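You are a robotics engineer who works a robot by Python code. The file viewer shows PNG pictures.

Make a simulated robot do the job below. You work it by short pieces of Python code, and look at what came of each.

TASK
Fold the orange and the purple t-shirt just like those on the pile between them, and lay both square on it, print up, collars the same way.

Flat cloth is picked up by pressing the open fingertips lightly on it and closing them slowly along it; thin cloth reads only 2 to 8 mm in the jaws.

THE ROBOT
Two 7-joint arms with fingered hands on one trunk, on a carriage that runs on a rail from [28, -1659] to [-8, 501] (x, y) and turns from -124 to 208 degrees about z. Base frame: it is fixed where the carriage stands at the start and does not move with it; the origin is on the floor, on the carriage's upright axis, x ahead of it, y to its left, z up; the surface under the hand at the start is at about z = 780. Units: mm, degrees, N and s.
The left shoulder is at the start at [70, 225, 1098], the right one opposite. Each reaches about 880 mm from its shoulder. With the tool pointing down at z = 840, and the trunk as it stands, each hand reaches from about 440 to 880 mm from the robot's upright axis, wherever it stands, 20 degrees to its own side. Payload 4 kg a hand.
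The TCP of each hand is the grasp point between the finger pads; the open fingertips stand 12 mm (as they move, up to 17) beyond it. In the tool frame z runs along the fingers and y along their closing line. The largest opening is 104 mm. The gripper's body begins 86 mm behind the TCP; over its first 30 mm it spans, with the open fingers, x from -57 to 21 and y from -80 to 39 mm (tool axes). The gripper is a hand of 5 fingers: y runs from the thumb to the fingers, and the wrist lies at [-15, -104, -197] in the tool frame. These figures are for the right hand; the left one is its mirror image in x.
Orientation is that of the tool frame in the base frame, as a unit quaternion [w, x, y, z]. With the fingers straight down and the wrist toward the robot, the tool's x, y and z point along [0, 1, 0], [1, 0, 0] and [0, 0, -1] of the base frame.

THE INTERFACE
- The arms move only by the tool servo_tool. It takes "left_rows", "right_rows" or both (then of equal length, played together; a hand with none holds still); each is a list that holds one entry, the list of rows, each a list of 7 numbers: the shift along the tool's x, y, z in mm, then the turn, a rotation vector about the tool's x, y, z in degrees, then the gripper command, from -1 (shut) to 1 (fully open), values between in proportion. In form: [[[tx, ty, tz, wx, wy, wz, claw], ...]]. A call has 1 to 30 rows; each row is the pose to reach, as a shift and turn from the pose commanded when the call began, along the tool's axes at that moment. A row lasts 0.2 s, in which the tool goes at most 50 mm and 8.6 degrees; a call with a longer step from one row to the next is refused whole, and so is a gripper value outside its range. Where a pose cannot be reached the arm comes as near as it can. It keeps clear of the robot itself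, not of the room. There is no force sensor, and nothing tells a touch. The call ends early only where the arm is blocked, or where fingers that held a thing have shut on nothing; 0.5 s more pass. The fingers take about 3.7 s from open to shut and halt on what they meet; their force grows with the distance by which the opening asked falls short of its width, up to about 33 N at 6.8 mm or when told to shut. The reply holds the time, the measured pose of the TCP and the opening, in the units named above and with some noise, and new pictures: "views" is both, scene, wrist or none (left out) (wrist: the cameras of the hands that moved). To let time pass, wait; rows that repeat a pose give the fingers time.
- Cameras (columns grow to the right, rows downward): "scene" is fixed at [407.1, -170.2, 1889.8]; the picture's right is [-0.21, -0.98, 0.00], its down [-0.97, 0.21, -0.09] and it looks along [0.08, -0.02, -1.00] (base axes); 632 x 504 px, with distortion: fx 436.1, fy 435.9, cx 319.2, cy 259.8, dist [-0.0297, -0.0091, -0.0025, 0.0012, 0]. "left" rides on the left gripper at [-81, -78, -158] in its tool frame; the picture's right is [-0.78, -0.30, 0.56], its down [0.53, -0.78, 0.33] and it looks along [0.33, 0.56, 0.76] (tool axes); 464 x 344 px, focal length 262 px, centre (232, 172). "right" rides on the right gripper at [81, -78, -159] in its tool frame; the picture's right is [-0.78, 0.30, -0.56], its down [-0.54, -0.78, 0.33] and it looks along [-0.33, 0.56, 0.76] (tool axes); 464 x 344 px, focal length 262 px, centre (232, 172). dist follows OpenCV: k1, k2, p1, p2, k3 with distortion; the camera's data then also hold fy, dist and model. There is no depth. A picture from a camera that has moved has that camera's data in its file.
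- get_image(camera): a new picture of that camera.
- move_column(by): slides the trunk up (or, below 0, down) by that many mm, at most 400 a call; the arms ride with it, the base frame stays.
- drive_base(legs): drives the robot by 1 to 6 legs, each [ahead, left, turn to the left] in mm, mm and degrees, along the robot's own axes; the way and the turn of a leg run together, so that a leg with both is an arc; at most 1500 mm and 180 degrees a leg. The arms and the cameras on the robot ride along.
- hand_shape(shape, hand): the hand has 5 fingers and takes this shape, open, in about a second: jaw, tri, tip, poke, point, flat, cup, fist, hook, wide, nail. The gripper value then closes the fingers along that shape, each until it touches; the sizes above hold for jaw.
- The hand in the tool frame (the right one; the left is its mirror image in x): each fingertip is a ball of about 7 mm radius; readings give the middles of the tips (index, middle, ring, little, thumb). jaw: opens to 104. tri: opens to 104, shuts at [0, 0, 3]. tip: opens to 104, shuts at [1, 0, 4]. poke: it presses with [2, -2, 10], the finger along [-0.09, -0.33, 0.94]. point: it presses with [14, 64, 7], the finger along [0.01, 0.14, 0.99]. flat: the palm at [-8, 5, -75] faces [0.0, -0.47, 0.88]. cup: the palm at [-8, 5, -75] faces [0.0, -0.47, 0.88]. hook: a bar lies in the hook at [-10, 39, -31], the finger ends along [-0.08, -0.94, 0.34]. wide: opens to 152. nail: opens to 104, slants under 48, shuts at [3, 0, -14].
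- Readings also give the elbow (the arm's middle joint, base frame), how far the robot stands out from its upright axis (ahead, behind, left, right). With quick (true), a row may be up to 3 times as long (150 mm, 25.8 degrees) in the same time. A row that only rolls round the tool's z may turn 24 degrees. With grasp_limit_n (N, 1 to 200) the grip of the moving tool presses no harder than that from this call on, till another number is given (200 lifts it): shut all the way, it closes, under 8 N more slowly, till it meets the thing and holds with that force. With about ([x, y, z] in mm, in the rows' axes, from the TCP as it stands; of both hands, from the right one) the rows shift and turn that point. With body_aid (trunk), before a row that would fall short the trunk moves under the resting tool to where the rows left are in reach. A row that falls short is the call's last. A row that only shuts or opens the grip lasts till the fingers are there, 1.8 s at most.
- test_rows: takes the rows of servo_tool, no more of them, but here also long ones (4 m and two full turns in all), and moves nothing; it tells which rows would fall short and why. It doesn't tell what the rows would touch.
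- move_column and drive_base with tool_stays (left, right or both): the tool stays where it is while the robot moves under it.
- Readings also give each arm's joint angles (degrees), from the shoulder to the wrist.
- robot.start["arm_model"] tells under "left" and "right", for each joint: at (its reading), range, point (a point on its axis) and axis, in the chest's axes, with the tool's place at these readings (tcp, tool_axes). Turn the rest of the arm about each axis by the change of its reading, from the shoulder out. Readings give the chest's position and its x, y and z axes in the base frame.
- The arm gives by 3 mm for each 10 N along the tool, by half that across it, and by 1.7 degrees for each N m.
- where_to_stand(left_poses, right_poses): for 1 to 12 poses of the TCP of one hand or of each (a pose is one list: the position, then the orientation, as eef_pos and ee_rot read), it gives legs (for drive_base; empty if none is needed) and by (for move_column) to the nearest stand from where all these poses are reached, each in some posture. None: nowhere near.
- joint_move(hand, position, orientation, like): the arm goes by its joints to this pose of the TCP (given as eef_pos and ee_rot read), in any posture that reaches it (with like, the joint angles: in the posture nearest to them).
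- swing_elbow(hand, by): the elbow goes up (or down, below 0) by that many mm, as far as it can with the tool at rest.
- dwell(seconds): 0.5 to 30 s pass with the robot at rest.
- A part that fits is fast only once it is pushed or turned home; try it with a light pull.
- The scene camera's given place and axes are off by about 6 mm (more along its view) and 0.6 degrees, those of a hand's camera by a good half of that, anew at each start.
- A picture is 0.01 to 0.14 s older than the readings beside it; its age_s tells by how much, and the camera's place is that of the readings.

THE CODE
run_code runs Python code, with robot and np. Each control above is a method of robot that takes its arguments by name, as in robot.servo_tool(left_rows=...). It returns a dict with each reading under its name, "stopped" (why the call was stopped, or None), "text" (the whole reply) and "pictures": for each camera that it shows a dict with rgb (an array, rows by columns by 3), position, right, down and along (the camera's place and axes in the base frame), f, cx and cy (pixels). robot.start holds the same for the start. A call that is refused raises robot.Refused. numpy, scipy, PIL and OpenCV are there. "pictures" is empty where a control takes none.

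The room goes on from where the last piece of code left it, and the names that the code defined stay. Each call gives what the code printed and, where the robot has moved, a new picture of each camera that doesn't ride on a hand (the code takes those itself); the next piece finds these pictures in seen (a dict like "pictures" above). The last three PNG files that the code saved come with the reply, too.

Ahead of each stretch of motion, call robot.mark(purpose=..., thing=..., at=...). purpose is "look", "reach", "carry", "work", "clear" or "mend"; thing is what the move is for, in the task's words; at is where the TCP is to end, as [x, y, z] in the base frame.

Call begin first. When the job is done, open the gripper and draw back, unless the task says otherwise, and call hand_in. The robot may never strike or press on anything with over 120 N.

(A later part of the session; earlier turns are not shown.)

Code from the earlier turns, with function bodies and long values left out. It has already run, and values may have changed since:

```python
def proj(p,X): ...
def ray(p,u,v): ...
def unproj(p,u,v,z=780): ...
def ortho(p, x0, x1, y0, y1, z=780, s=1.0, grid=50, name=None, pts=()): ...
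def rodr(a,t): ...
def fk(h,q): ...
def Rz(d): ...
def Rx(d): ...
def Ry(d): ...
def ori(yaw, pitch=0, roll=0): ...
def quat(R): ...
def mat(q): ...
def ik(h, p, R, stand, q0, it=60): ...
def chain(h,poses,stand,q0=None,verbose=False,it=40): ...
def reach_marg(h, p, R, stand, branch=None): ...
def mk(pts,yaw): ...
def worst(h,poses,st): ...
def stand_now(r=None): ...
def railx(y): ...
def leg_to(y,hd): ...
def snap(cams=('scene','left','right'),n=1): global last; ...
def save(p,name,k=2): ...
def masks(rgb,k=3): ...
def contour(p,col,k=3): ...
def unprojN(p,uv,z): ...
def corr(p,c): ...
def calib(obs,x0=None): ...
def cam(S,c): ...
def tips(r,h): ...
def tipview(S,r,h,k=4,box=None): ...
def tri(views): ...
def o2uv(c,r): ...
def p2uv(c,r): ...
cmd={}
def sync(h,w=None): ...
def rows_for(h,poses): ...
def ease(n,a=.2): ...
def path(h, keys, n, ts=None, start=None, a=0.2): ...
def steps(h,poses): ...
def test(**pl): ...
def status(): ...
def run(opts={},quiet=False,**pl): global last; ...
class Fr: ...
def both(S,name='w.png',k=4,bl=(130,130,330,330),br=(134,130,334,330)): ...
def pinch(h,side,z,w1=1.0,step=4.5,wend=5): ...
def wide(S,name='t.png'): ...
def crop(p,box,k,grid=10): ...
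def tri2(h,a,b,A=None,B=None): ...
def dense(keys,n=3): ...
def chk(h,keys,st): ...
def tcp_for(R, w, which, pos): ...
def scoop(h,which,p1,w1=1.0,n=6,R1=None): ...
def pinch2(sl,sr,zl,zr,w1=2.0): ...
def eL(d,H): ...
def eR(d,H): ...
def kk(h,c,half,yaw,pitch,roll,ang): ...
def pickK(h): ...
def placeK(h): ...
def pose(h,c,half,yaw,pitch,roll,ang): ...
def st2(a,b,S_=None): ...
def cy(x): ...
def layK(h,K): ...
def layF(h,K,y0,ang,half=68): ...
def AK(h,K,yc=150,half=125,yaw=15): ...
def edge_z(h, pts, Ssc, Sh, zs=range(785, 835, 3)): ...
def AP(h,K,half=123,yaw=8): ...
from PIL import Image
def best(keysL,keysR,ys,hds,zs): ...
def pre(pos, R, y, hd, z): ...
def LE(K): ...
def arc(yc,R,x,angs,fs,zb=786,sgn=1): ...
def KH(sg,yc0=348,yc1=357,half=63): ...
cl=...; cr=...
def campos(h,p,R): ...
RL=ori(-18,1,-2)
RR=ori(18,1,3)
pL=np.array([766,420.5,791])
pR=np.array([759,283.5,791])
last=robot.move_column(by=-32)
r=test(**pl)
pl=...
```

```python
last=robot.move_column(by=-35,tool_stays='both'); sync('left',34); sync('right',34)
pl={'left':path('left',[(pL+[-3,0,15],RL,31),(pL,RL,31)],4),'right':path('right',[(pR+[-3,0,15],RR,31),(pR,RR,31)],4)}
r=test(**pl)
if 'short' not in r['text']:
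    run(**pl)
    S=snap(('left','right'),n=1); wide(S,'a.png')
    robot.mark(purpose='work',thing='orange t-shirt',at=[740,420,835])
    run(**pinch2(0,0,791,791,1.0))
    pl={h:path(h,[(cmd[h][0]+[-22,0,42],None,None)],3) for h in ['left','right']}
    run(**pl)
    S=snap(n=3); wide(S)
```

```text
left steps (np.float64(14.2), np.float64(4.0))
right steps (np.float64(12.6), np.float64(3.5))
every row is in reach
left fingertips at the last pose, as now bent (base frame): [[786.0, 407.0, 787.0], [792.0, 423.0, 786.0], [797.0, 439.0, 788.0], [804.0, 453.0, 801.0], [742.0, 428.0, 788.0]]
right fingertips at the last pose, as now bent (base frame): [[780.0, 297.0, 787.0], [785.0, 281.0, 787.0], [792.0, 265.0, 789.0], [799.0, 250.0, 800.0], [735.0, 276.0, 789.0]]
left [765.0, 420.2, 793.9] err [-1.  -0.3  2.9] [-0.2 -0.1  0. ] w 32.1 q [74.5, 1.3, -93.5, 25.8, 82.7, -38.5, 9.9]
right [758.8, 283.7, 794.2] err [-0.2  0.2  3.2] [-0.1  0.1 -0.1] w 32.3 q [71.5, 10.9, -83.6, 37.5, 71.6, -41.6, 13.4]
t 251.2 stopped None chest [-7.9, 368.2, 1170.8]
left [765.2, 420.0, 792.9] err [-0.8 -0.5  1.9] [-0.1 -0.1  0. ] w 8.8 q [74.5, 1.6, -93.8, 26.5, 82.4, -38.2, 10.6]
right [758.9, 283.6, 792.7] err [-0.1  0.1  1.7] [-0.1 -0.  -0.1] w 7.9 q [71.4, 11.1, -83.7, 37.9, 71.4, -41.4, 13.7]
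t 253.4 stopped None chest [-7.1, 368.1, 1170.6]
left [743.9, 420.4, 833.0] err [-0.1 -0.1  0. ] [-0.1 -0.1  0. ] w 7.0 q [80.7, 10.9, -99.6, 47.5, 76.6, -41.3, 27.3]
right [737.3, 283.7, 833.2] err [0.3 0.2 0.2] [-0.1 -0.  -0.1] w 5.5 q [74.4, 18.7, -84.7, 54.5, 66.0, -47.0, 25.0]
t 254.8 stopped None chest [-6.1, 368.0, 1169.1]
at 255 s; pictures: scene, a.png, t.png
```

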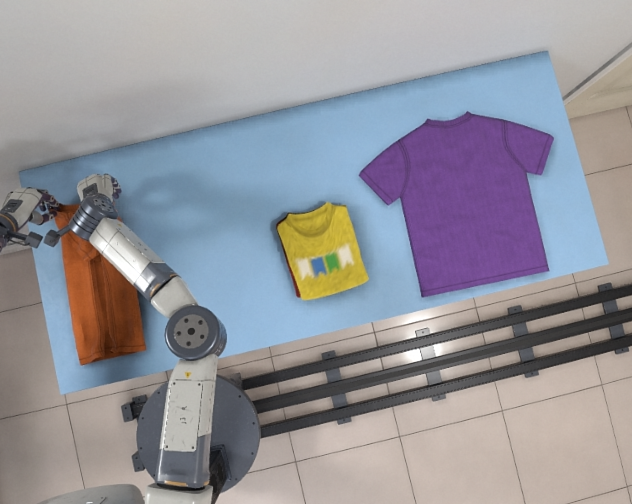

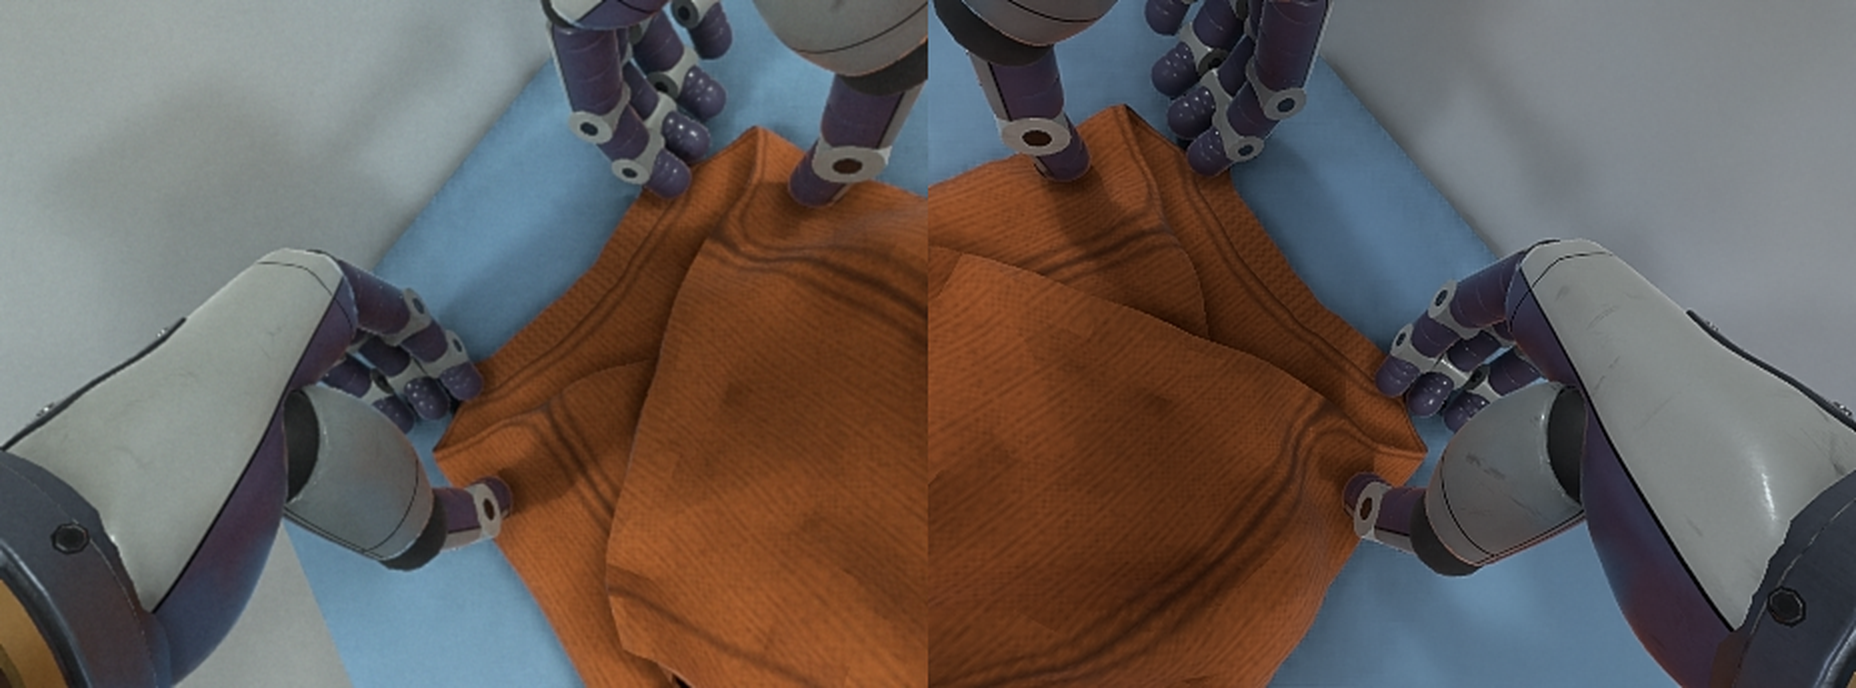

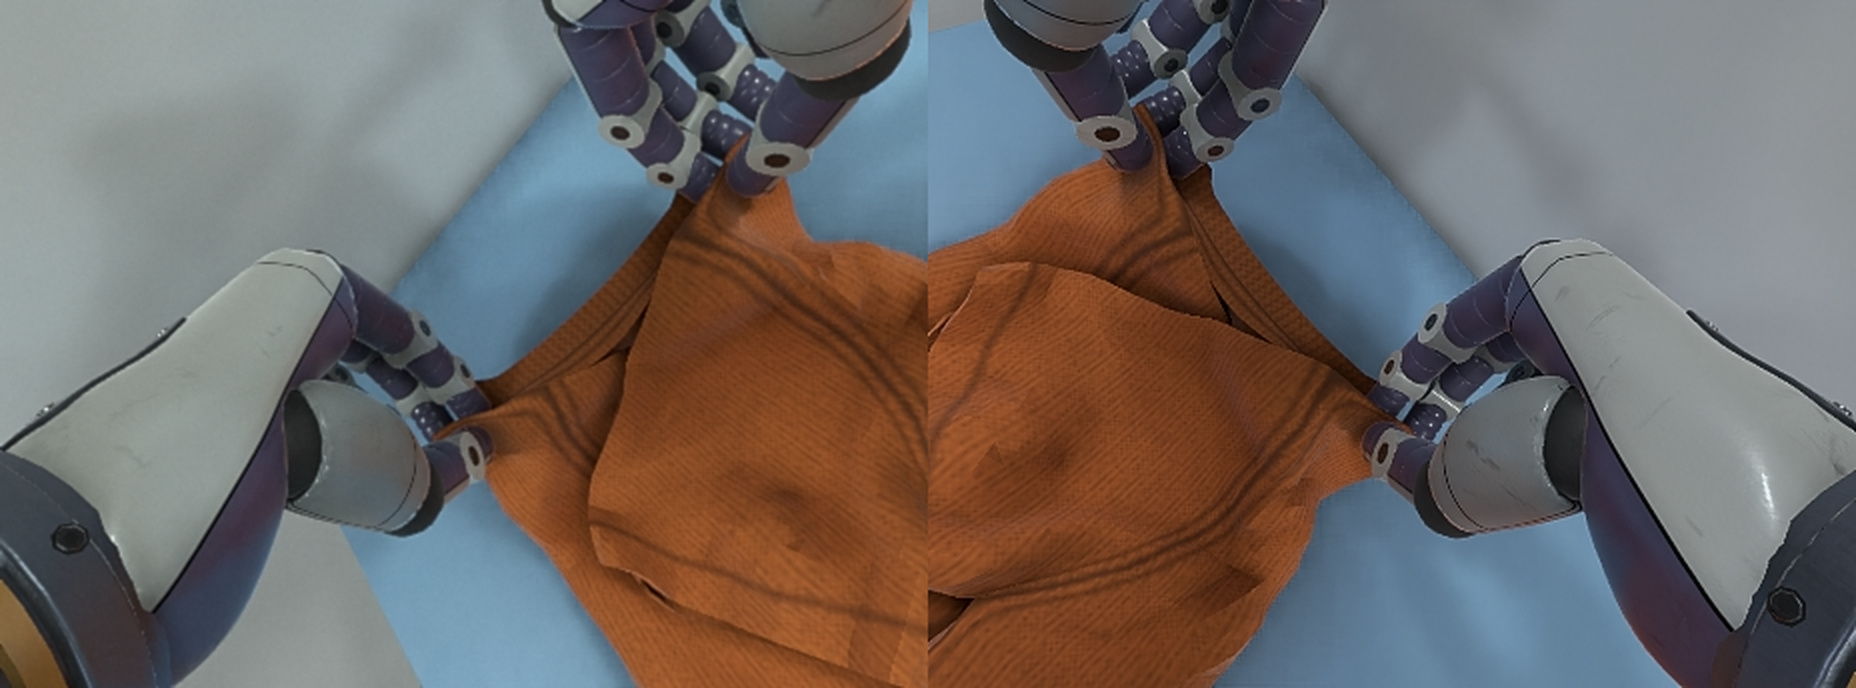

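```python
o=ortho(cam(S,'scene'),300,520,230,480,z=787,s=3.5,grid=20,name='o.png')
def HF(h,K):
    sg=1 if h=='left' else -1
    return [((x+dx*sg,y+68.3*sg,z),ori(-yw*sg,pt,-2 if sg>0 else 3),None) for x,dx,y,z,yw,pt in K]
K=[(690,3,353,895,18,-3),(572,0,354,962,20,-10),(462,-2,356,902,22,-18),(385,-4,357,822,24,-24)]
pl={h:path(h,HF(h,K),14) for h in ['left','right']}
r=test(**pl)
```

```text
left steps (np.float64(41.9), np.float64(2.4))
right steps (np.float64(40.9), np.float64(2.4))
every row is in reach
left fingertips at the last pose, as now bent (base frame): [[389.0, 416.0, 823.0], [395.0, 431.0, 823.0], [397.0, 448.0, 822.0], [400.0, 465.0, 834.0], [376.0, 426.0, 820.0]]
right fingertips at the last pose, as now bent (base frame): [[396.0, 298.0, 822.0], [401.0, 282.0, 821.0], [404.0, 266.0, 821.0], [408.0, 250.0, 833.0], [385.0, 289.0, 819.0]]
at 255 s; pictures: scene, o.png
```

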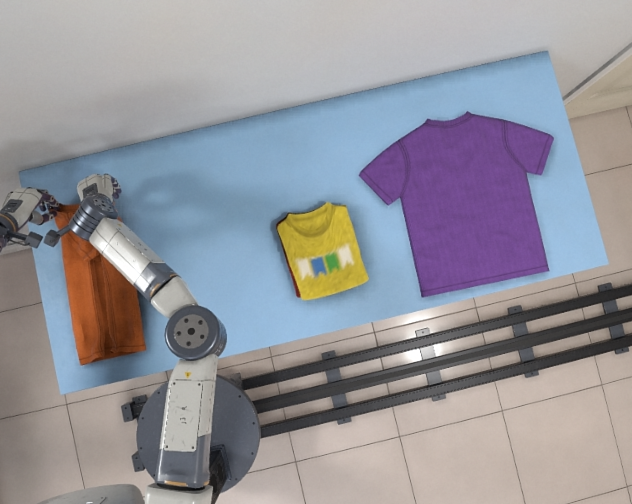

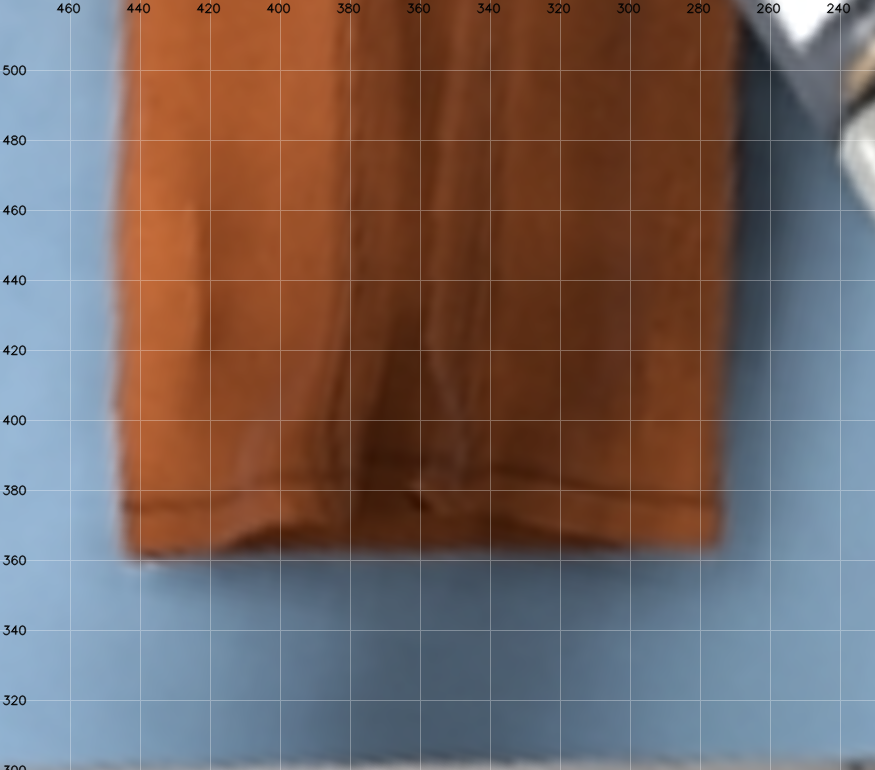

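```python
K=[(690,3,353,895,18,-3),(574,1,355,962,20,-10),(468,-1,357,900,22,-18),(392,-2,359,817,24,-24)]
pl={h:path(h,HF(h,K),14) for h in ['left','right']}
r=test(**pl)
if 'short' not in r['text']:
    robot.mark(purpose='work',thing='orange t-shirt',at=[392,359,817])
    run(**pl)
    S=snap(n=4); wide(S)
    o=ortho(cam(S,'scene'),300,640,200,500,z=797,s=2.8,grid=20,name='o.png')
```

```text
left steps (np.float64(41.6), np.float64(2.5))
right steps (np.float64(40.9), np.float64(2.5))
every row is in reach
left fingertips at the last pose, as now bent (base frame): [[398.0, 418.0, 818.0], [404.0, 433.0, 818.0], [406.0, 450.0, 817.0], [409.0, 466.0, 829.0], [386.0, 427.0, 815.0]]
right fingertips at the last pose, as now bent (base frame): [[401.0, 300.0, 817.0], [406.0, 284.0, 816.0], [409.0, 268.0, 816.0], [413.0, 252.0, 828.0], [390.0, 291.0, 814.0]]
left [389.4, 427.6, 816.9] err [-0.6  0.3 -0.1] [ 0.3 -0.1 -0. ] w 5.5 q [60.7, 45.5, -113.3, 135.2, -20.7, -69.6, 95.7]
right [393.8, 290.5, 816.5] err [-0.2 -0.2 -0.5] [-0.2 -0.   0. ] w 5.5 q [45.6, 53.7, -96.7, 135.9, -20.9, -61.1, 86.6]
t 258.5 stopped None chest [-6.1, 368.2, 1170.4]
at 259 s; pictures: scene, t.png, o.png
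```

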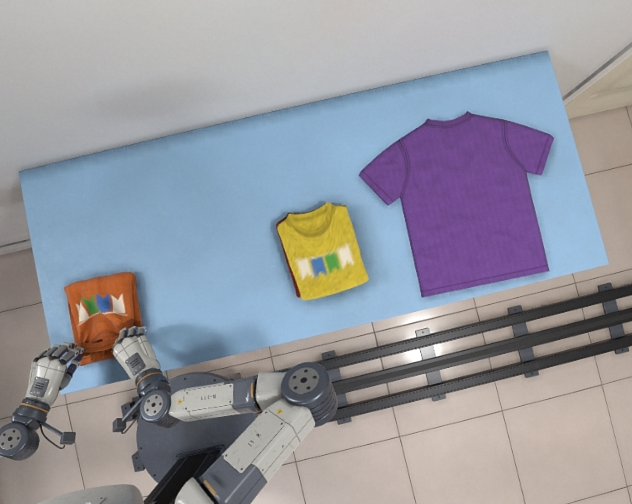

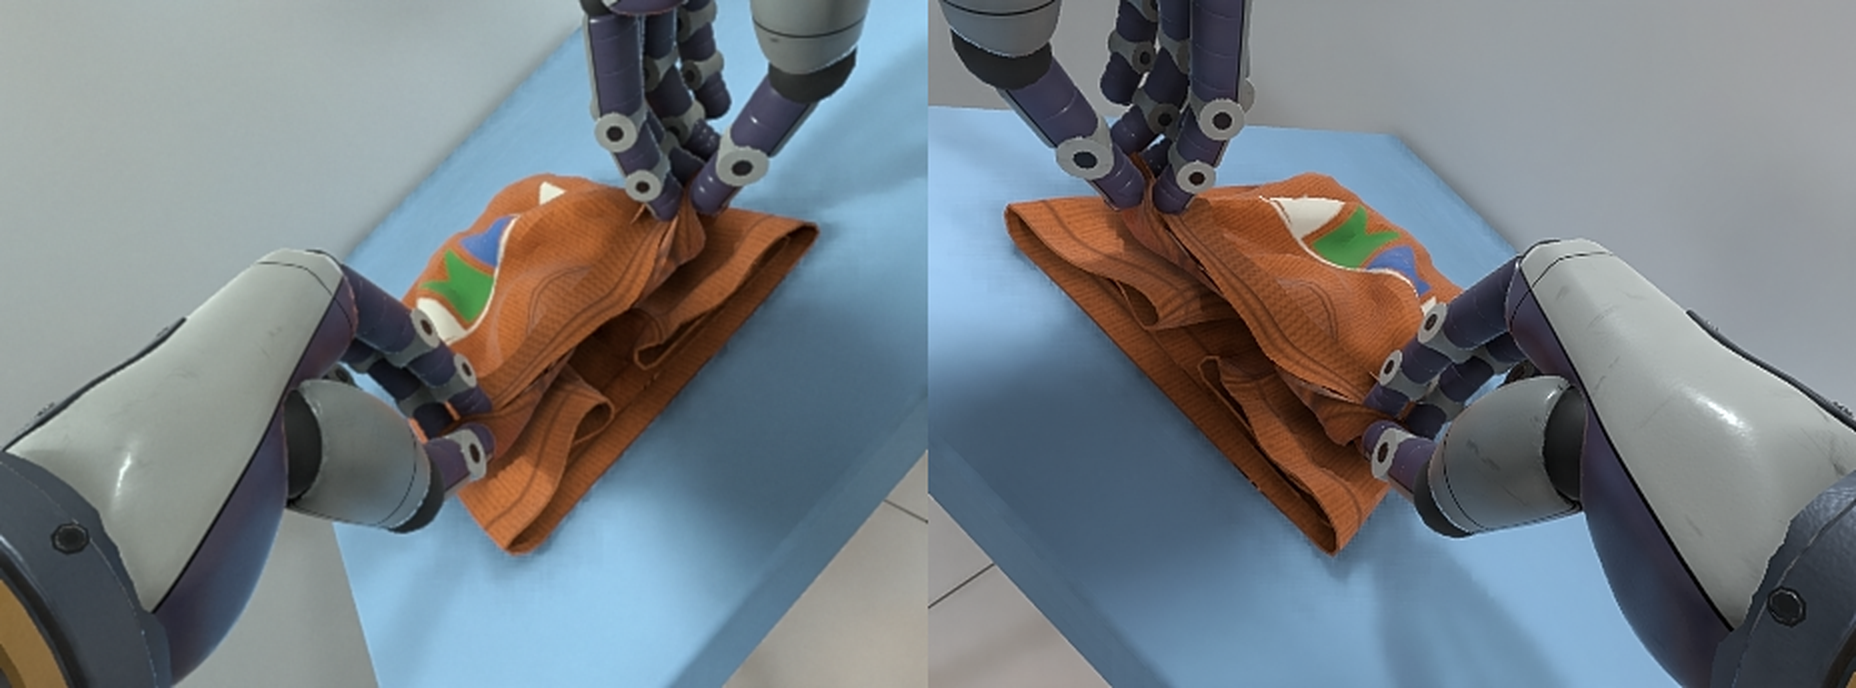

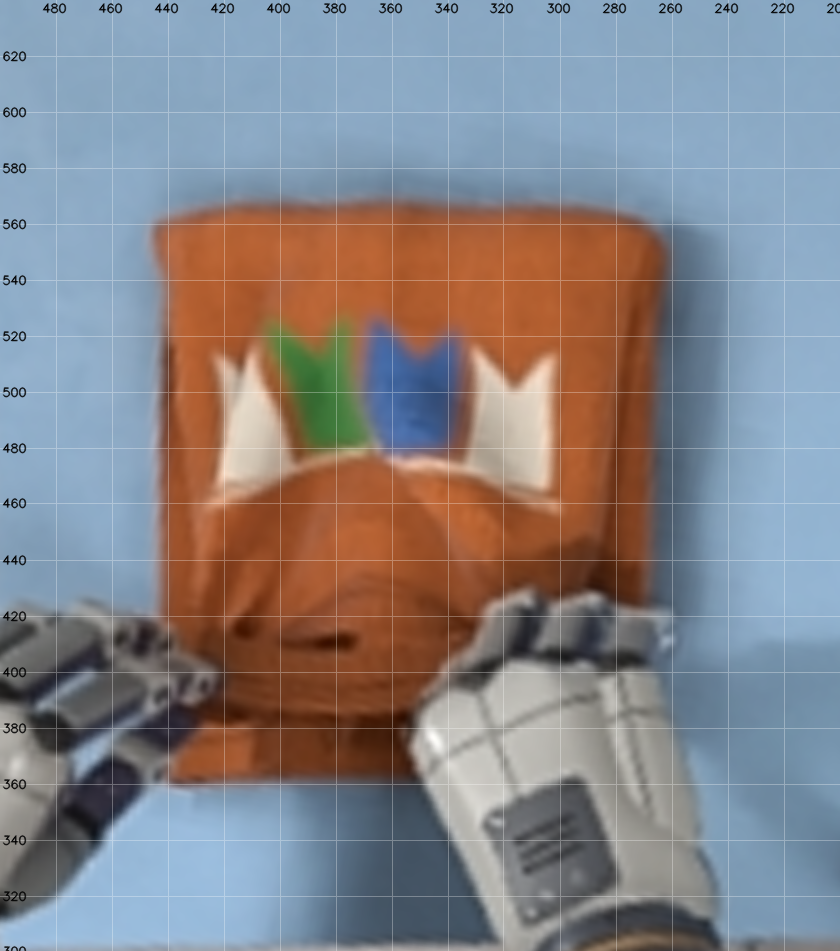

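```python
K=[(385,-2,359,813,24,-28)]
pl={}
for h in ['left','right']:
    sg=1 if h=='left' else -1
    p,R,_=HF(h,K)[0]; p=p+[0,3*sg,0]; d=R[:,1].copy(); d[2]=0; d/=np.linalg.norm(d)
    a=path(h,[(p,R,1.0)],2)
    b=path(h,[(p-d*9+[0,0,4],R,20),(p-d*15+[0,0,20],R,30),(p-d*14+[0,6*sg,62],ori(-24*sg,-16,-2 if sg>0 else 3),34)],7,start=a[-1])
    pl[h]=a+b
r=test(**pl)
if 'short' not in r['text']:
    robot.mark(purpose='clear',thing='orange t-shirt',at=[372,359,875])
    run(**pl)
    S=snap(n=4); wide(S)
    o=ortho(cam(S,'scene'),300,640,200,500,z=797,s=2.8,grid=20,name='o.png')
```

```text
Traceback (most recent call last):
  File "code111", line 5, in <module>
    p,R,_=HF(h,K)[0]; p=p+[0,3*sg,0]; d=R[:,1].copy(); d[2]=0; d/=np.linalg.norm(d)
                        ~^~~~~~~~~~~
TypeError: can only concatenate tuple (not "list") to tuple
at 259 s; pictures: none, as the robot has not moved
```

```python
pl={}
for h in ['left','right']:
    sg=1 if h=='left' else -1
    p,R,_=HF(h,K)[0]; p=np.array(p)+[0,3*sg,0]; d=R[:,1].copy(); d[2]=0; d/=np.linalg.norm(d)
    a=path(h,[(p,R,1.0)],2)
    b=path(h,[(p-d*9+[0,0,4],R,20),(p-d*15+[0,0,20],R,30),(p-d*10+[0,6*sg,58],ori(-24*sg,-20,-2 if sg>0 else 3),34)],7,start=a[-1])
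    pl[h]=a+b
r=test(**pl)
if 'short' not in r['text']:
    robot.mark(purpose='clear',thing='orange t-shirt',at=[372,359,875])
    run(**pl)
    S=snap(n=4); wide(S)
    o=ortho(cam(S,'scene'),300,640,200,500,z=797,s=2.8,grid=20,name='o.png')
```

```text
left steps (np.float64(14.6), np.float64(2.0))
right steps (np.float64(14.6), np.float64(2.0))
left hand would fall short: row 7, 8, 9 (row 7: joint 4 at its end (1 is at the shoulder); short by 3.0 mm and 0.0 degrees; the last pose is in reach with the trunk moved by 50.0 mm; with body_aid the robot looks for a place from which the rows are in reach)
right hand would fall short: row 7, 8, 9 (row 7: joint 4 at its end (1 is at the shoulder); short by 7.0 mm and 1.0 degrees; the last pose is in reach with the trunk moved by 50.0 mm; with body_aid the robot looks for a place from which the rows are in reach)
left fingertips at the last pose, as now bent (base frame): [[382.0, 430.0, 871.0], [387.0, 447.0, 871.0], [390.0, 463.0, 871.0], [393.0, 480.0, 883.0], [370.0, 440.0, 869.0]]
right fingertips at the last pose, as now bent (base frame): [[384.0, 287.0, 870.0], [388.0, 270.0, 870.0], [392.0, 254.0, 870.0], [397.0, 240.0, 882.0], [374.0, 278.0, 868.0]]
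at 259 s; pictures: scene
```

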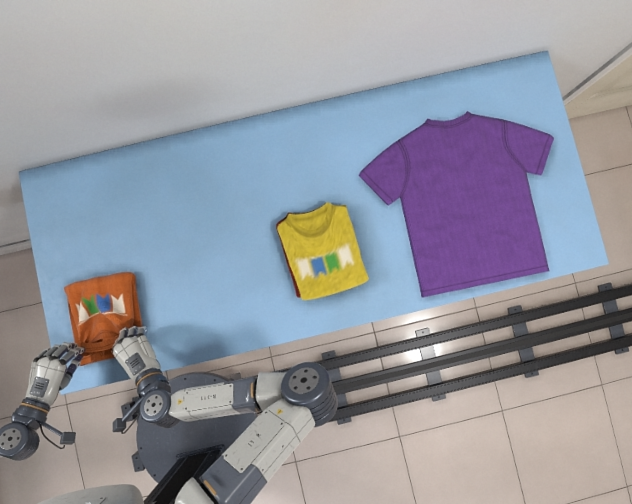

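```python
pl={}
for h in ['left','right']:
    sg=1 if h=='left' else -1
    p,R,_=HF(h,K)[0]; p=np.array(p)+[0,3*sg,0]; d=R[:,1].copy(); d[2]=0; d/=np.linalg.norm(d)
    a=path(h,[(p,R,1.0)],2)
    b=path(h,[(p-d*9+[0,0,4],R,20),(p-d*13+[0,0,16],R,28)],5,start=a[-1])
    pl[h]=a+b
r=test(**pl)
if 'short' not in r['text']:
    robot.mark(purpose='clear',thing='orange t-shirt',at=[372,359,885])
    run(**pl)
    last=robot.move_column(by=58); sync('left',28); sync('right',28)
    S=snap(n=4); wide(S)
    o=ortho(cam(S,'scene'),300,640,200,500,z=797,s=2.8,grid=20,name='o.png')
```

```text
left steps (np.float64(5.5), np.float64(2.0))
right steps (np.float64(5.5), np.float64(2.0))
every row is in reach
left fingertips at the last pose, as now bent (base frame): [[379.0, 426.0, 831.0], [384.0, 442.0, 830.0], [387.0, 458.0, 830.0], [389.0, 475.0, 841.0], [367.0, 435.0, 826.0]]
right fingertips at the last pose, as now bent (base frame): [[382.0, 292.0, 830.0], [386.0, 275.0, 829.0], [390.0, 259.0, 828.0], [393.0, 244.0, 840.0], [372.0, 283.0, 826.0]]
left [370.8, 436.2, 828.8] err [-0.3  0.6 -0.2] [ 0.1 -0.  -0.1] w 27.7 q [58.3, 48.3, -115.4, 138.9, -29.6, -71.6, 97.0]
right [375.3, 282.6, 828.4] err [ 0.2  0.2 -0.6] [-0.3 -0.1  0.1] w 28.6 q [41.4, 56.9, -96.9, 139.4, -30.1, -61.5, 88.7]
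t 260.5 stopped None chest [-6.2, 368.1, 1169.4]
at 262 s; pictures: scene, t.png, o.png
```

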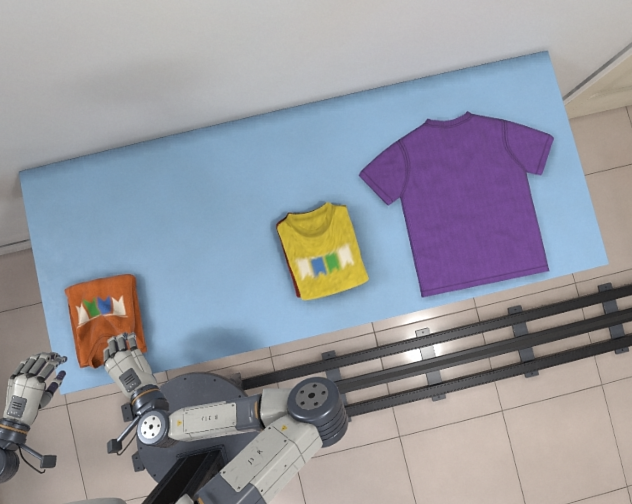

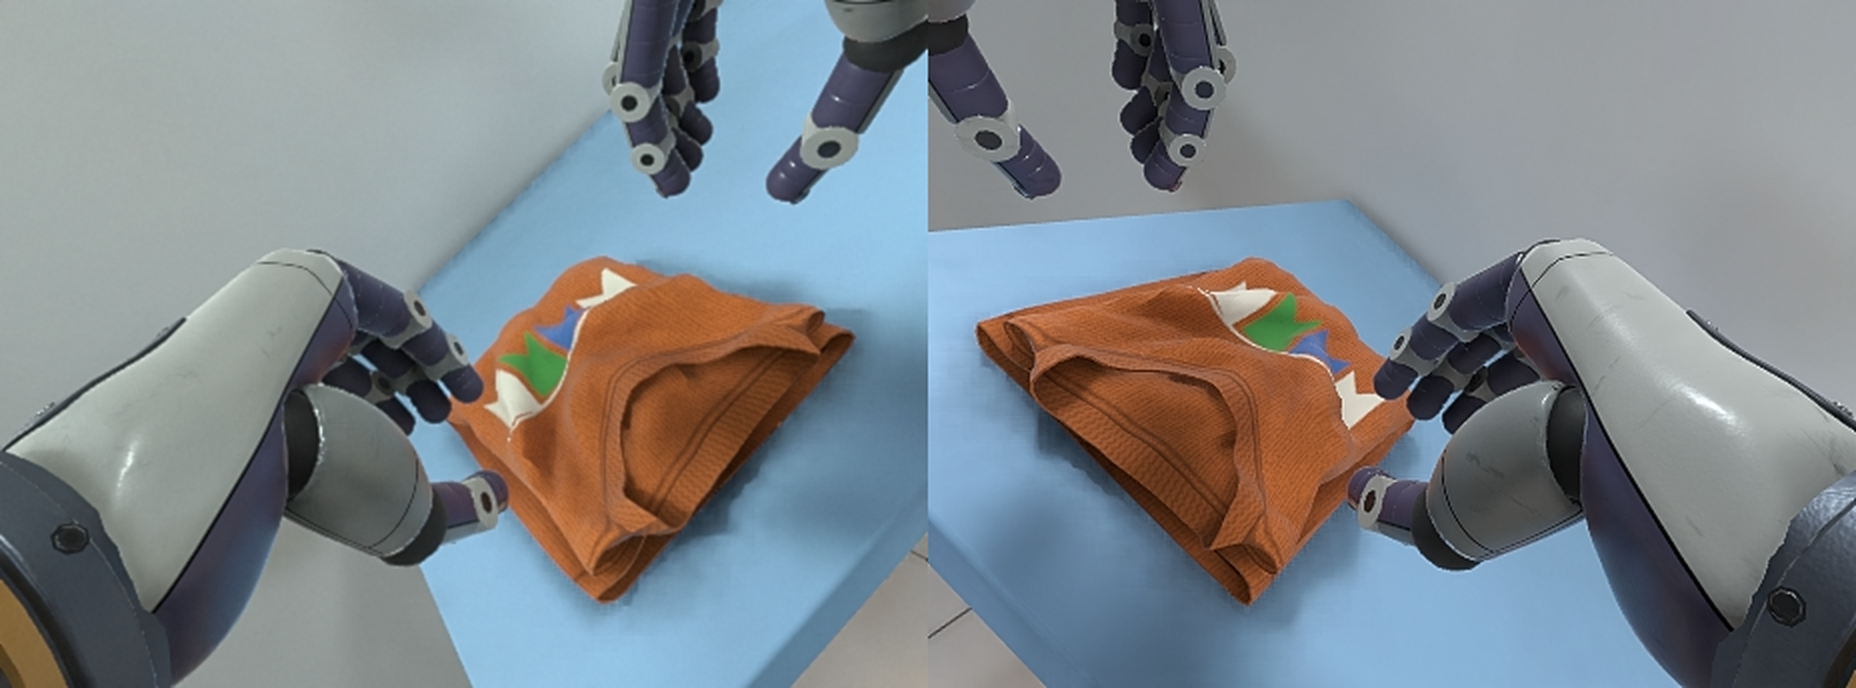

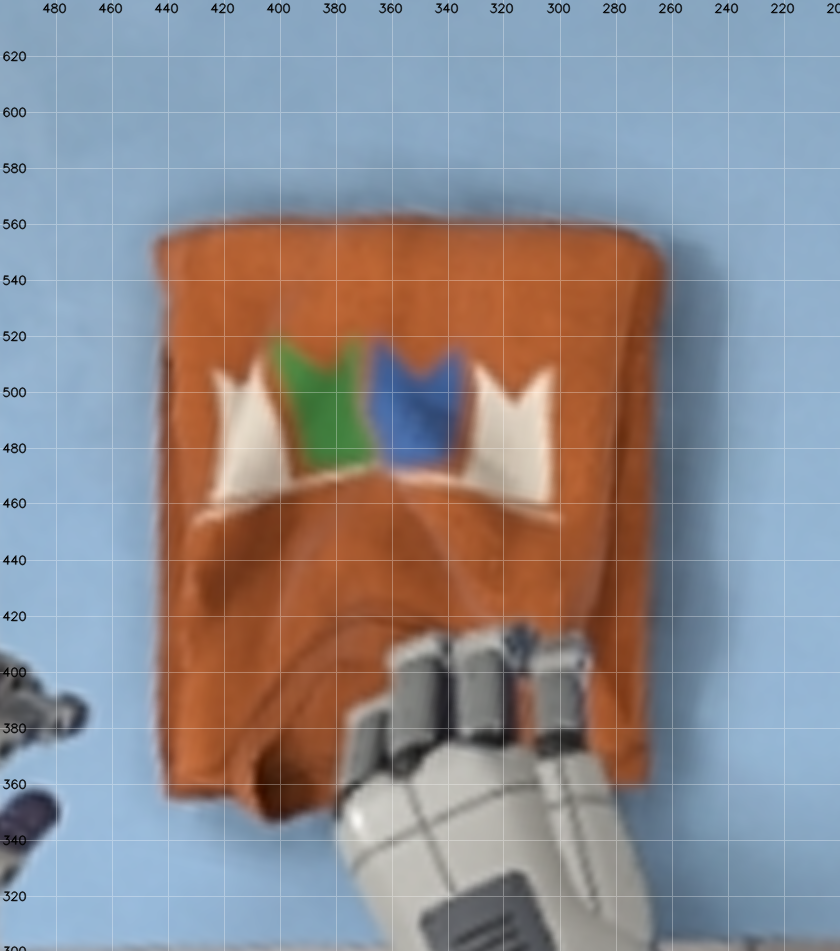

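```python
S=snap(n=8)
cl,cr,cs=cam(S,'left'),cam(S,'right'),cam(S,'scene')
Image.fromarray(crop(S['left'],(215,120,435,310),5)).save('a.png')
Image.fromarray(crop(S['right'],(15,120,255,310),5)).save('b.png')
```

```text
at 262 s; pictures: a.png, b.png
```

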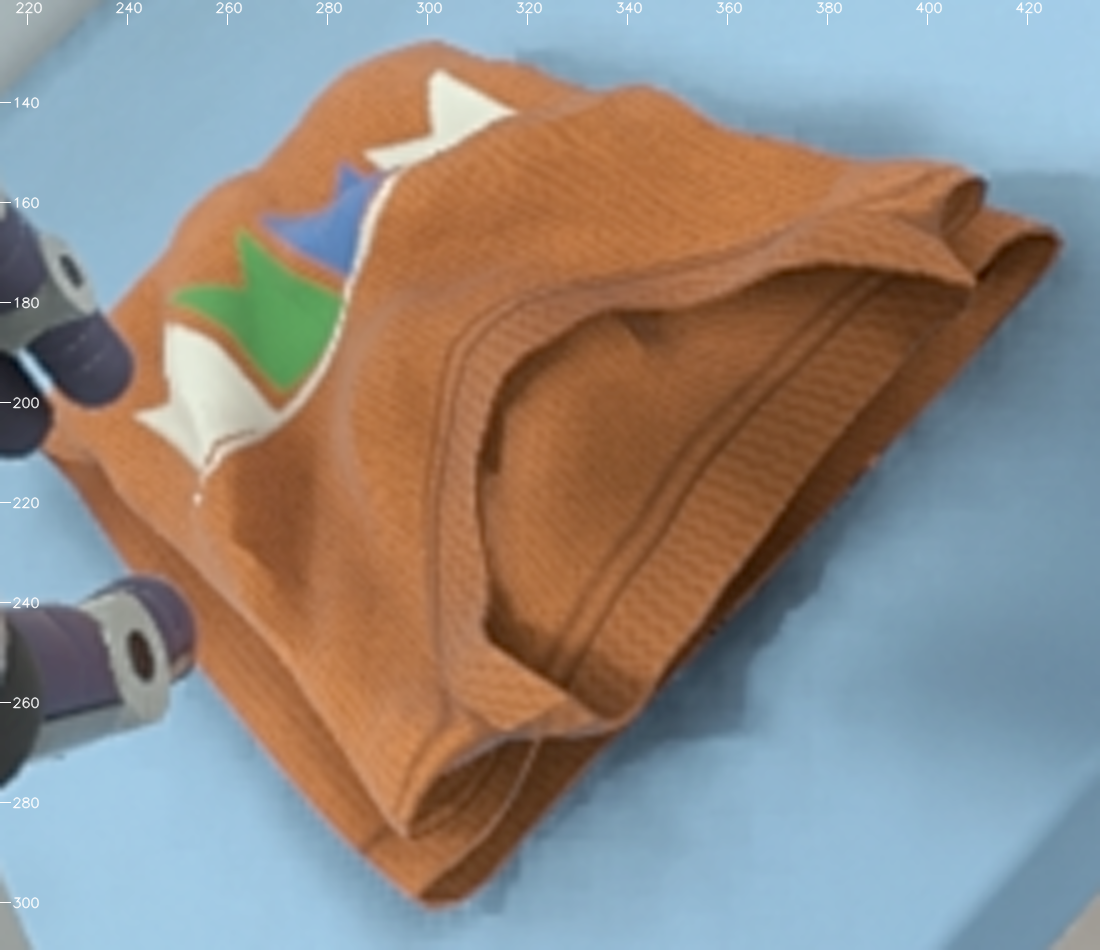

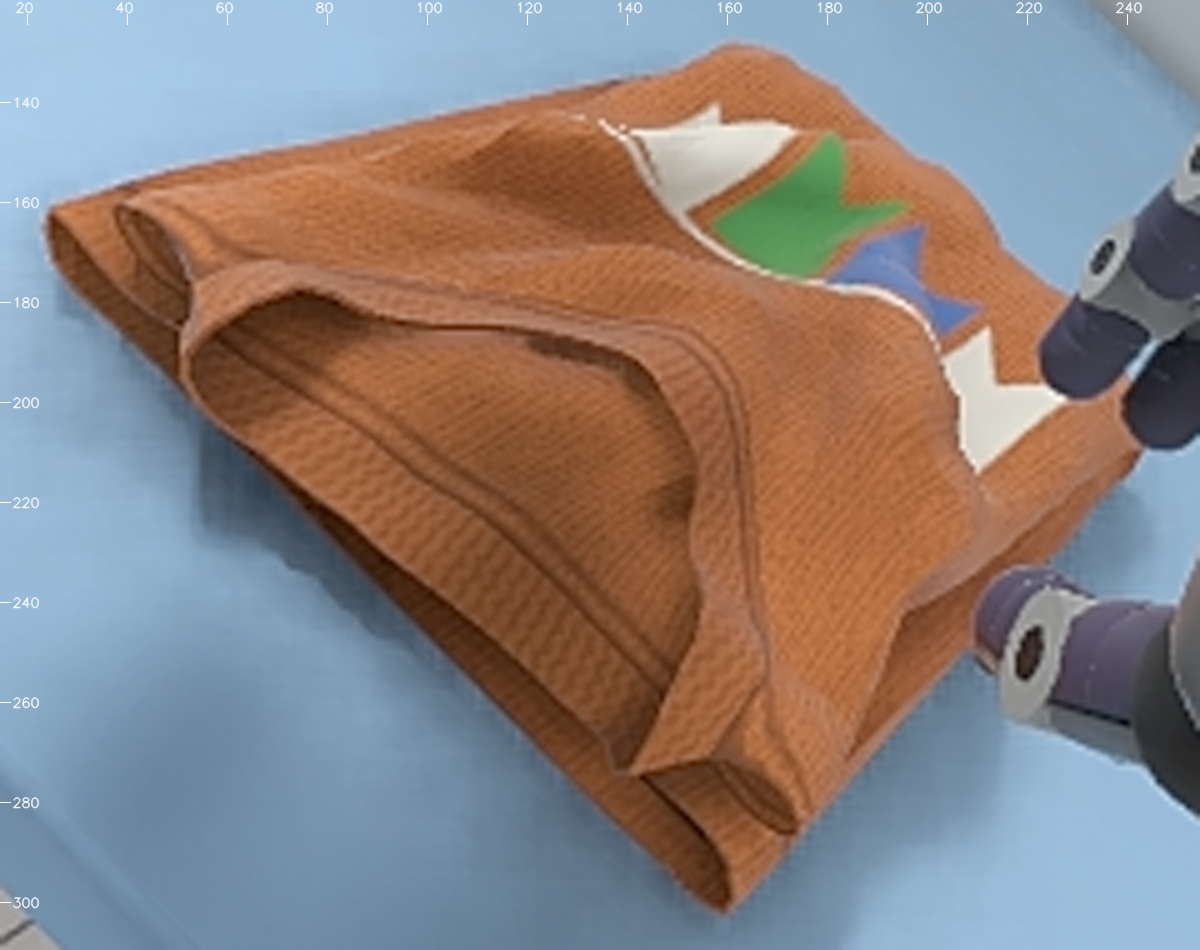

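```python
for nm,a,b in [('white L tip out',(242,203),(158,141)),('white L tip in',(248,185),(174,146)),('green tip1',(249,179),(181,146)),('green tip2',(263,166),(196,161)),('green notch',(264,177),(183,161)),('green top L',(272,198),(157,164)),('blue tip1',(267,163),(199,165)),('blue tip2',(283,152),(210,181)),('white R tip in',(288,151),(212,185)),('white R tip out',(302,134),(228,199)),('string L',(254,219),(135,144)),('string mid',(283,178),(179,176)),('neck',(314,197),(142,192)),('collar R',(409,177),(139,273)),('collar L',(338,264),(51,193)),('shoulder R',(411,157),(174,286)),('shoulder L',(296,287),(38,162)),('hem R',(426,168),(160,302)),('hem L',(302,301),(24,163))]:
    print(nm,st2(a,b))
```

```text
white L tip out (array([509.5, 420. , 803.5]), np.float64(0.2))
white L tip in (array([509.9, 397.3, 816.1]), np.float64(1.1))
green tip1 (array([513.2, 390.6, 820.8]), np.float64(0.1))
green tip2 (array([519.4, 363.1, 816.7]), np.float64(0.1))
green notch (array([506.3, 374.1, 810.4]), np.float64(0.3))
green top L (array([472.5, 389. , 801.2]), np.float64(0.5))
blue tip1 (array([518.5, 356.2, 816.1]), np.float64(0.3))
blue tip2 (array([513.7, 329.8, 813.2]), np.float64(0.9))
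white R tip in (array([511.7, 324. , 811. ]), np.float64(0.4))
white R tip out (array([506.6, 295.4, 816.8]), np.float64(1.2))
string L (array([464.7, 423.5, 804.3]), np.float64(2.1))
string mid (array([482.1, 360. , 804.6]), np.float64(0.5))
neck (array([412. , 362.7, 807.5]), np.float64(0.2))
collar R (array([349.1, 304.5, 804.5]), np.float64(2.5))
collar L (array([343.6, 400.2, 801.5]), np.float64(0.9))
shoulder R (array([371.4, 275.9, 794.4]), np.float64(0.9))
shoulder L (array([361.2, 438.4, 794.6]), np.float64(1.1))
hem R (array([360.4, 275.5, 782.4]), np.float64(2.2))
hem L (array([351.6, 442.4, 791.5]), np.float64(2.2))
at 262 s; pictures: none, as the robot has not moved
```

```python
print(stand_now())
st=(0,368,0.5,1228)
for y0,y1 in [(130,-50),(140,-40),(120,-60),(110,-70)]:
    for c1 in [(660,250),(660,300)]:
        K=[((458+(c1[0]-458)*t,357+(c1[1]-357)*t,796),(y0+(y1-y0)*t,0,2)) for t in (0,.25,.5,.75,1)]
        print(y0,y1,c1,chk('right',K,st),[chk('right',[k],st) for k in K])
```

```text
(-5.9, 368.1, np.float64(0.5271063004302443), 1227.4)
130 -50 (660, 250) 25 [30, 45, 47, 42, 25]
130 -50 (660, 300) 21 [30, 45, 45, 38, 24]
140 -40 (660, 250) 27 [27, 41, 48, 43, 29]
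140 -40 (660, 300) 26 [27, 42, 45, 40, 27]
120 -60 (660, 250) 21 [33, 48, 47, 36, 21]
120 -60 (660, 300) 17 [33, 46, 44, 35, 21]
110 -70 (660, 250) 17 [37, 48, 46, 31, 18]
110 -70 (660, 300) 13 [37, 47, 44, 30, 17]
at 262 s; pictures: none, as the robot has not moved
```

```python
pl={'left':path('left',[((470,560,900),ori(-22,-8,0),32),((590,560,900),ori(-18,0,-2),32)],18),
    'right':path('right',[((420,300,880),ori(80,-10,2),70),((458,355,850),ori(138,0,2),104),((458,355,825),ori(140,0,2),104)],18,ts=[.45,.88,1])}
r=test(**pl)
if 'short' not in r['text']:
    robot.mark(purpose='reach',thing='orange t-shirt',at=[458,355,797])
    run(**pl)
    run(right=path('right',[((458,355,797),None,None)],3))
    print(np.round(tips(last,'right')))
    S=snap(n=2); wide(S)
```

```text
left steps (np.float64(21.2), np.float64(2.2))
right steps (np.float64(14.2), np.float64(8.9))
every row is in reach
left fingertips at the last pose, as now bent (base frame): [[608.0, 548.0, 897.0], [613.0, 564.0, 897.0], [619.0, 579.0, 900.0], [625.0, 594.0, 912.0], [569.0, 567.0, 898.0]]
right fingertips at the last pose, as now bent (base frame): [[438.0, 364.0, 822.0], [449.0, 377.0, 822.0], [458.0, 390.0, 825.0], [467.0, 404.0, 836.0], [474.0, 341.0, 822.0]]
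Traceback (most recent call last):
  File "code117", line 6, in <module>
    run(**pl)
    ~~~^^^^^^
  File "code11", line 40, in run
    last=robot.servo_tool(**{h+'_rows':[rows_for(h,pl[h])] for h in pl},**opts)
Refused: row 9 steps farther than a row can; nothing moved
at 262 s; pictures: scene
```

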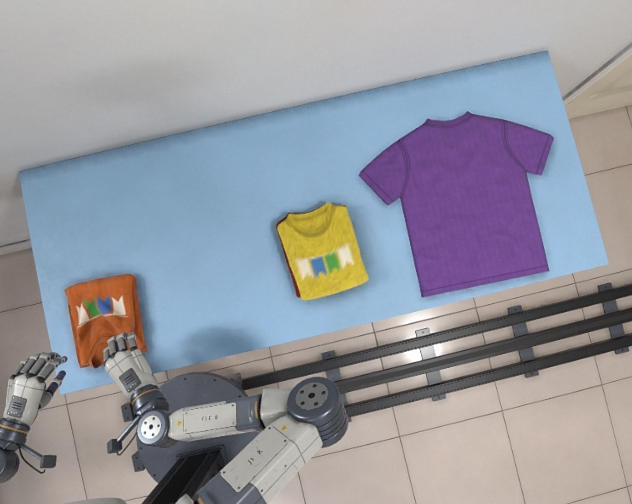

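```python
pl={'left':path('left',[((470,560,900),ori(-22,-8,0),32),((590,560,900),ori(-18,0,-2),32)],21),
    'right':path('right',[((420,300,880),ori(80,-10,2),70),((458,355,850),ori(136,0,2),104),((458,355,825),ori(140,0,2),104)],21,ts=[.44,.87,1])}
r=test(**pl)
if 'short' not in r['text']:
    run(**pl)
    run(right=path('right',[((458,355,797),None,None)],3))
    print(np.round(tips(last,'right')))
    S=snap(n=2); wide(S)
```

```text
left steps (np.float64(17.9), np.float64(1.9))
right steps (np.float64(12.2), np.float64(7.4))
every row is in reach
left fingertips at the last pose, as now bent (base frame): [[608.0, 548.0, 897.0], [613.0, 564.0, 897.0], [619.0, 579.0, 900.0], [625.0, 594.0, 912.0], [569.0, 567.0, 898.0]]
right fingertips at the last pose, as now bent (base frame): [[438.0, 364.0, 822.0], [449.0, 377.0, 822.0], [458.0, 390.0, 825.0], [467.0, 404.0, 836.0], [474.0, 341.0, 822.0]]
left [589.5, 560.5, 901.5] err [-0.5  0.5  1.5] [ 0.2 -0.2 -0.1] w 32.3 q [96.9, 45.6, -122.1, 100.3, 55.6, -34.8, 59.2]
right [458.1, 355.0, 825.7] err [0.1 0.  0.7] [ 0.1  0.2 -0.1] w 102.7 q [90.7, 10.8, -130.7, 73.9, -30.1, 57.1, 71.5]
t 266.5 stopped None chest [-6.2, 368.1, 1226.3]
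left [589.6, 560.4, 901.8] err [-0.4  0.4  1.8] [ 0.1 -0.2  0. ] w 32.3 q [96.7, 45.5, -122.1, 100.1, 55.3, -34.7, 59.4]
right [457.8, 355.7, 799.8] err [-0.2  0.7  2.8] [ 0.1  0.2 -0.1] w 102.5 q [84.7, 11.3, -126.3, 70.3, -36.4, 58.3, 72.7]
t 267.8 stopped None chest [-6.9, 367.9, 1228.0]
[[411. 387. 797.]
 [419. 402. 795.]
 [431. 416. 798.]
 [443. 425. 817.]
 [504. 317. 797.]]
at 268 s; pictures: scene, t.png
```

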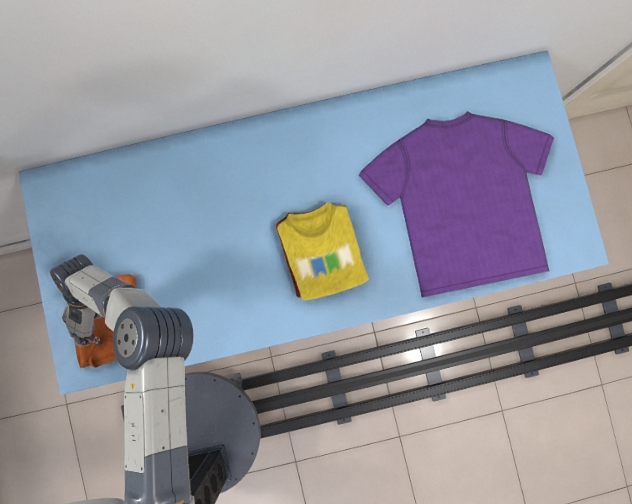

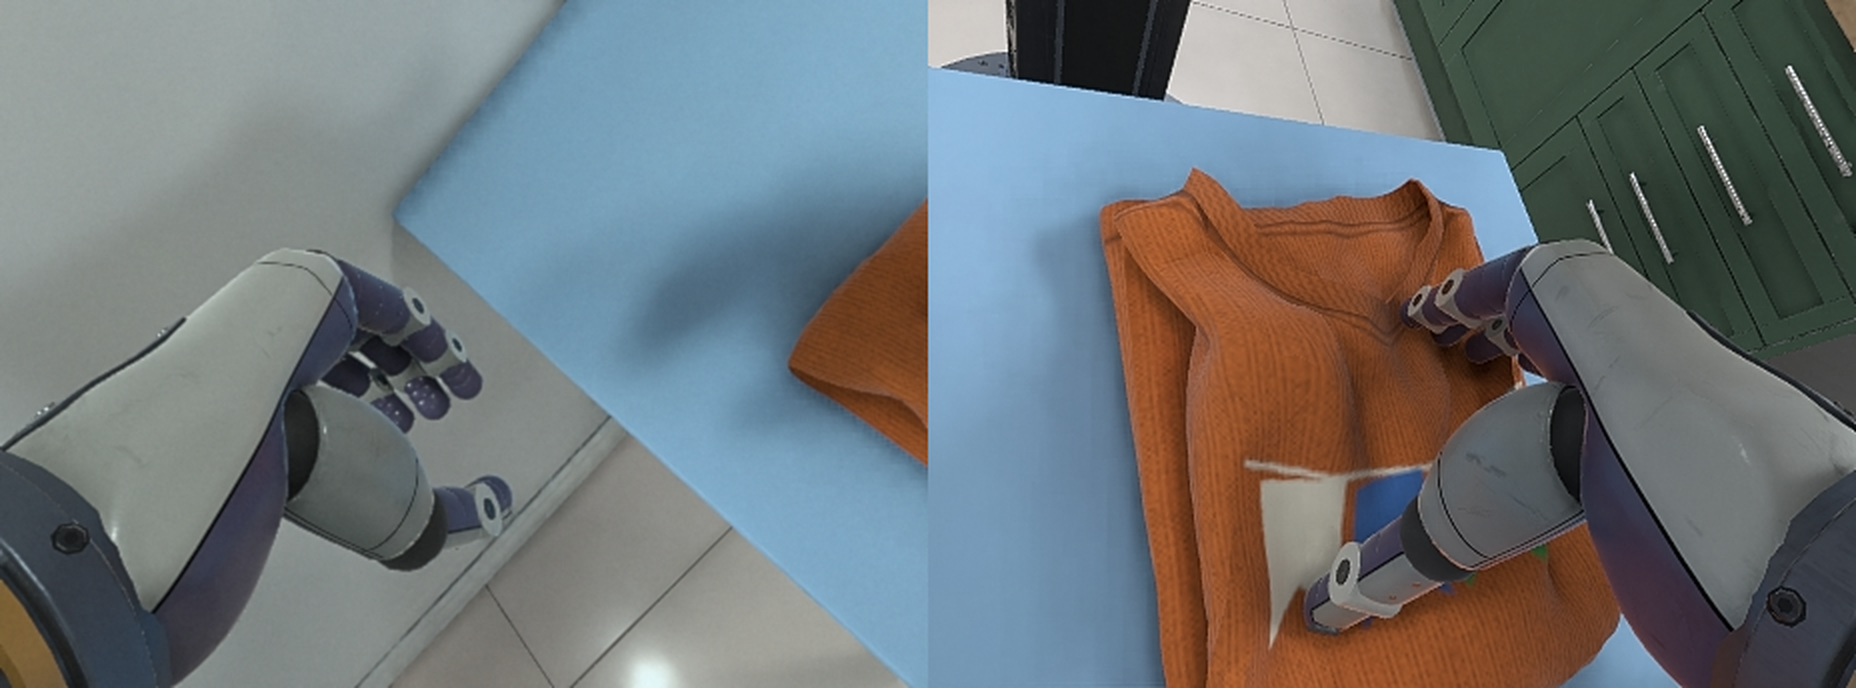

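```python
def SK(t): return (np.array([458+(660-458)*t,355+(250-355)*t,797.]),ori(140-180*t,0,2),104)
pl={'right':path('right',[SK(.25)],8)}
robot.mark(purpose='work',thing='orange t-shirt',at=[660,250,797])
run(**pl)
S=snap(n=2); wide(S)
```

```text
left [589.7, 560.5, 901.6] err [-0.3  0.5  1.6] [ 0.1 -0.2  0. ] w 32.3 q [96.8, 45.5, -122.1, 100.2, 55.4, -34.7, 59.3]
right [507.9, 329.8, 799.1] err [-0.6  1.1  2.1] [ 0.4 -0.1  0.2] w 93.9 q [86.3, 23.0, -127.6, 79.3, -35.2, 31.2, 102.3]
t 270.1 stopped None chest [-6.7, 368.2, 1227.4]
at 273 s; pictures: scene, t.png
```

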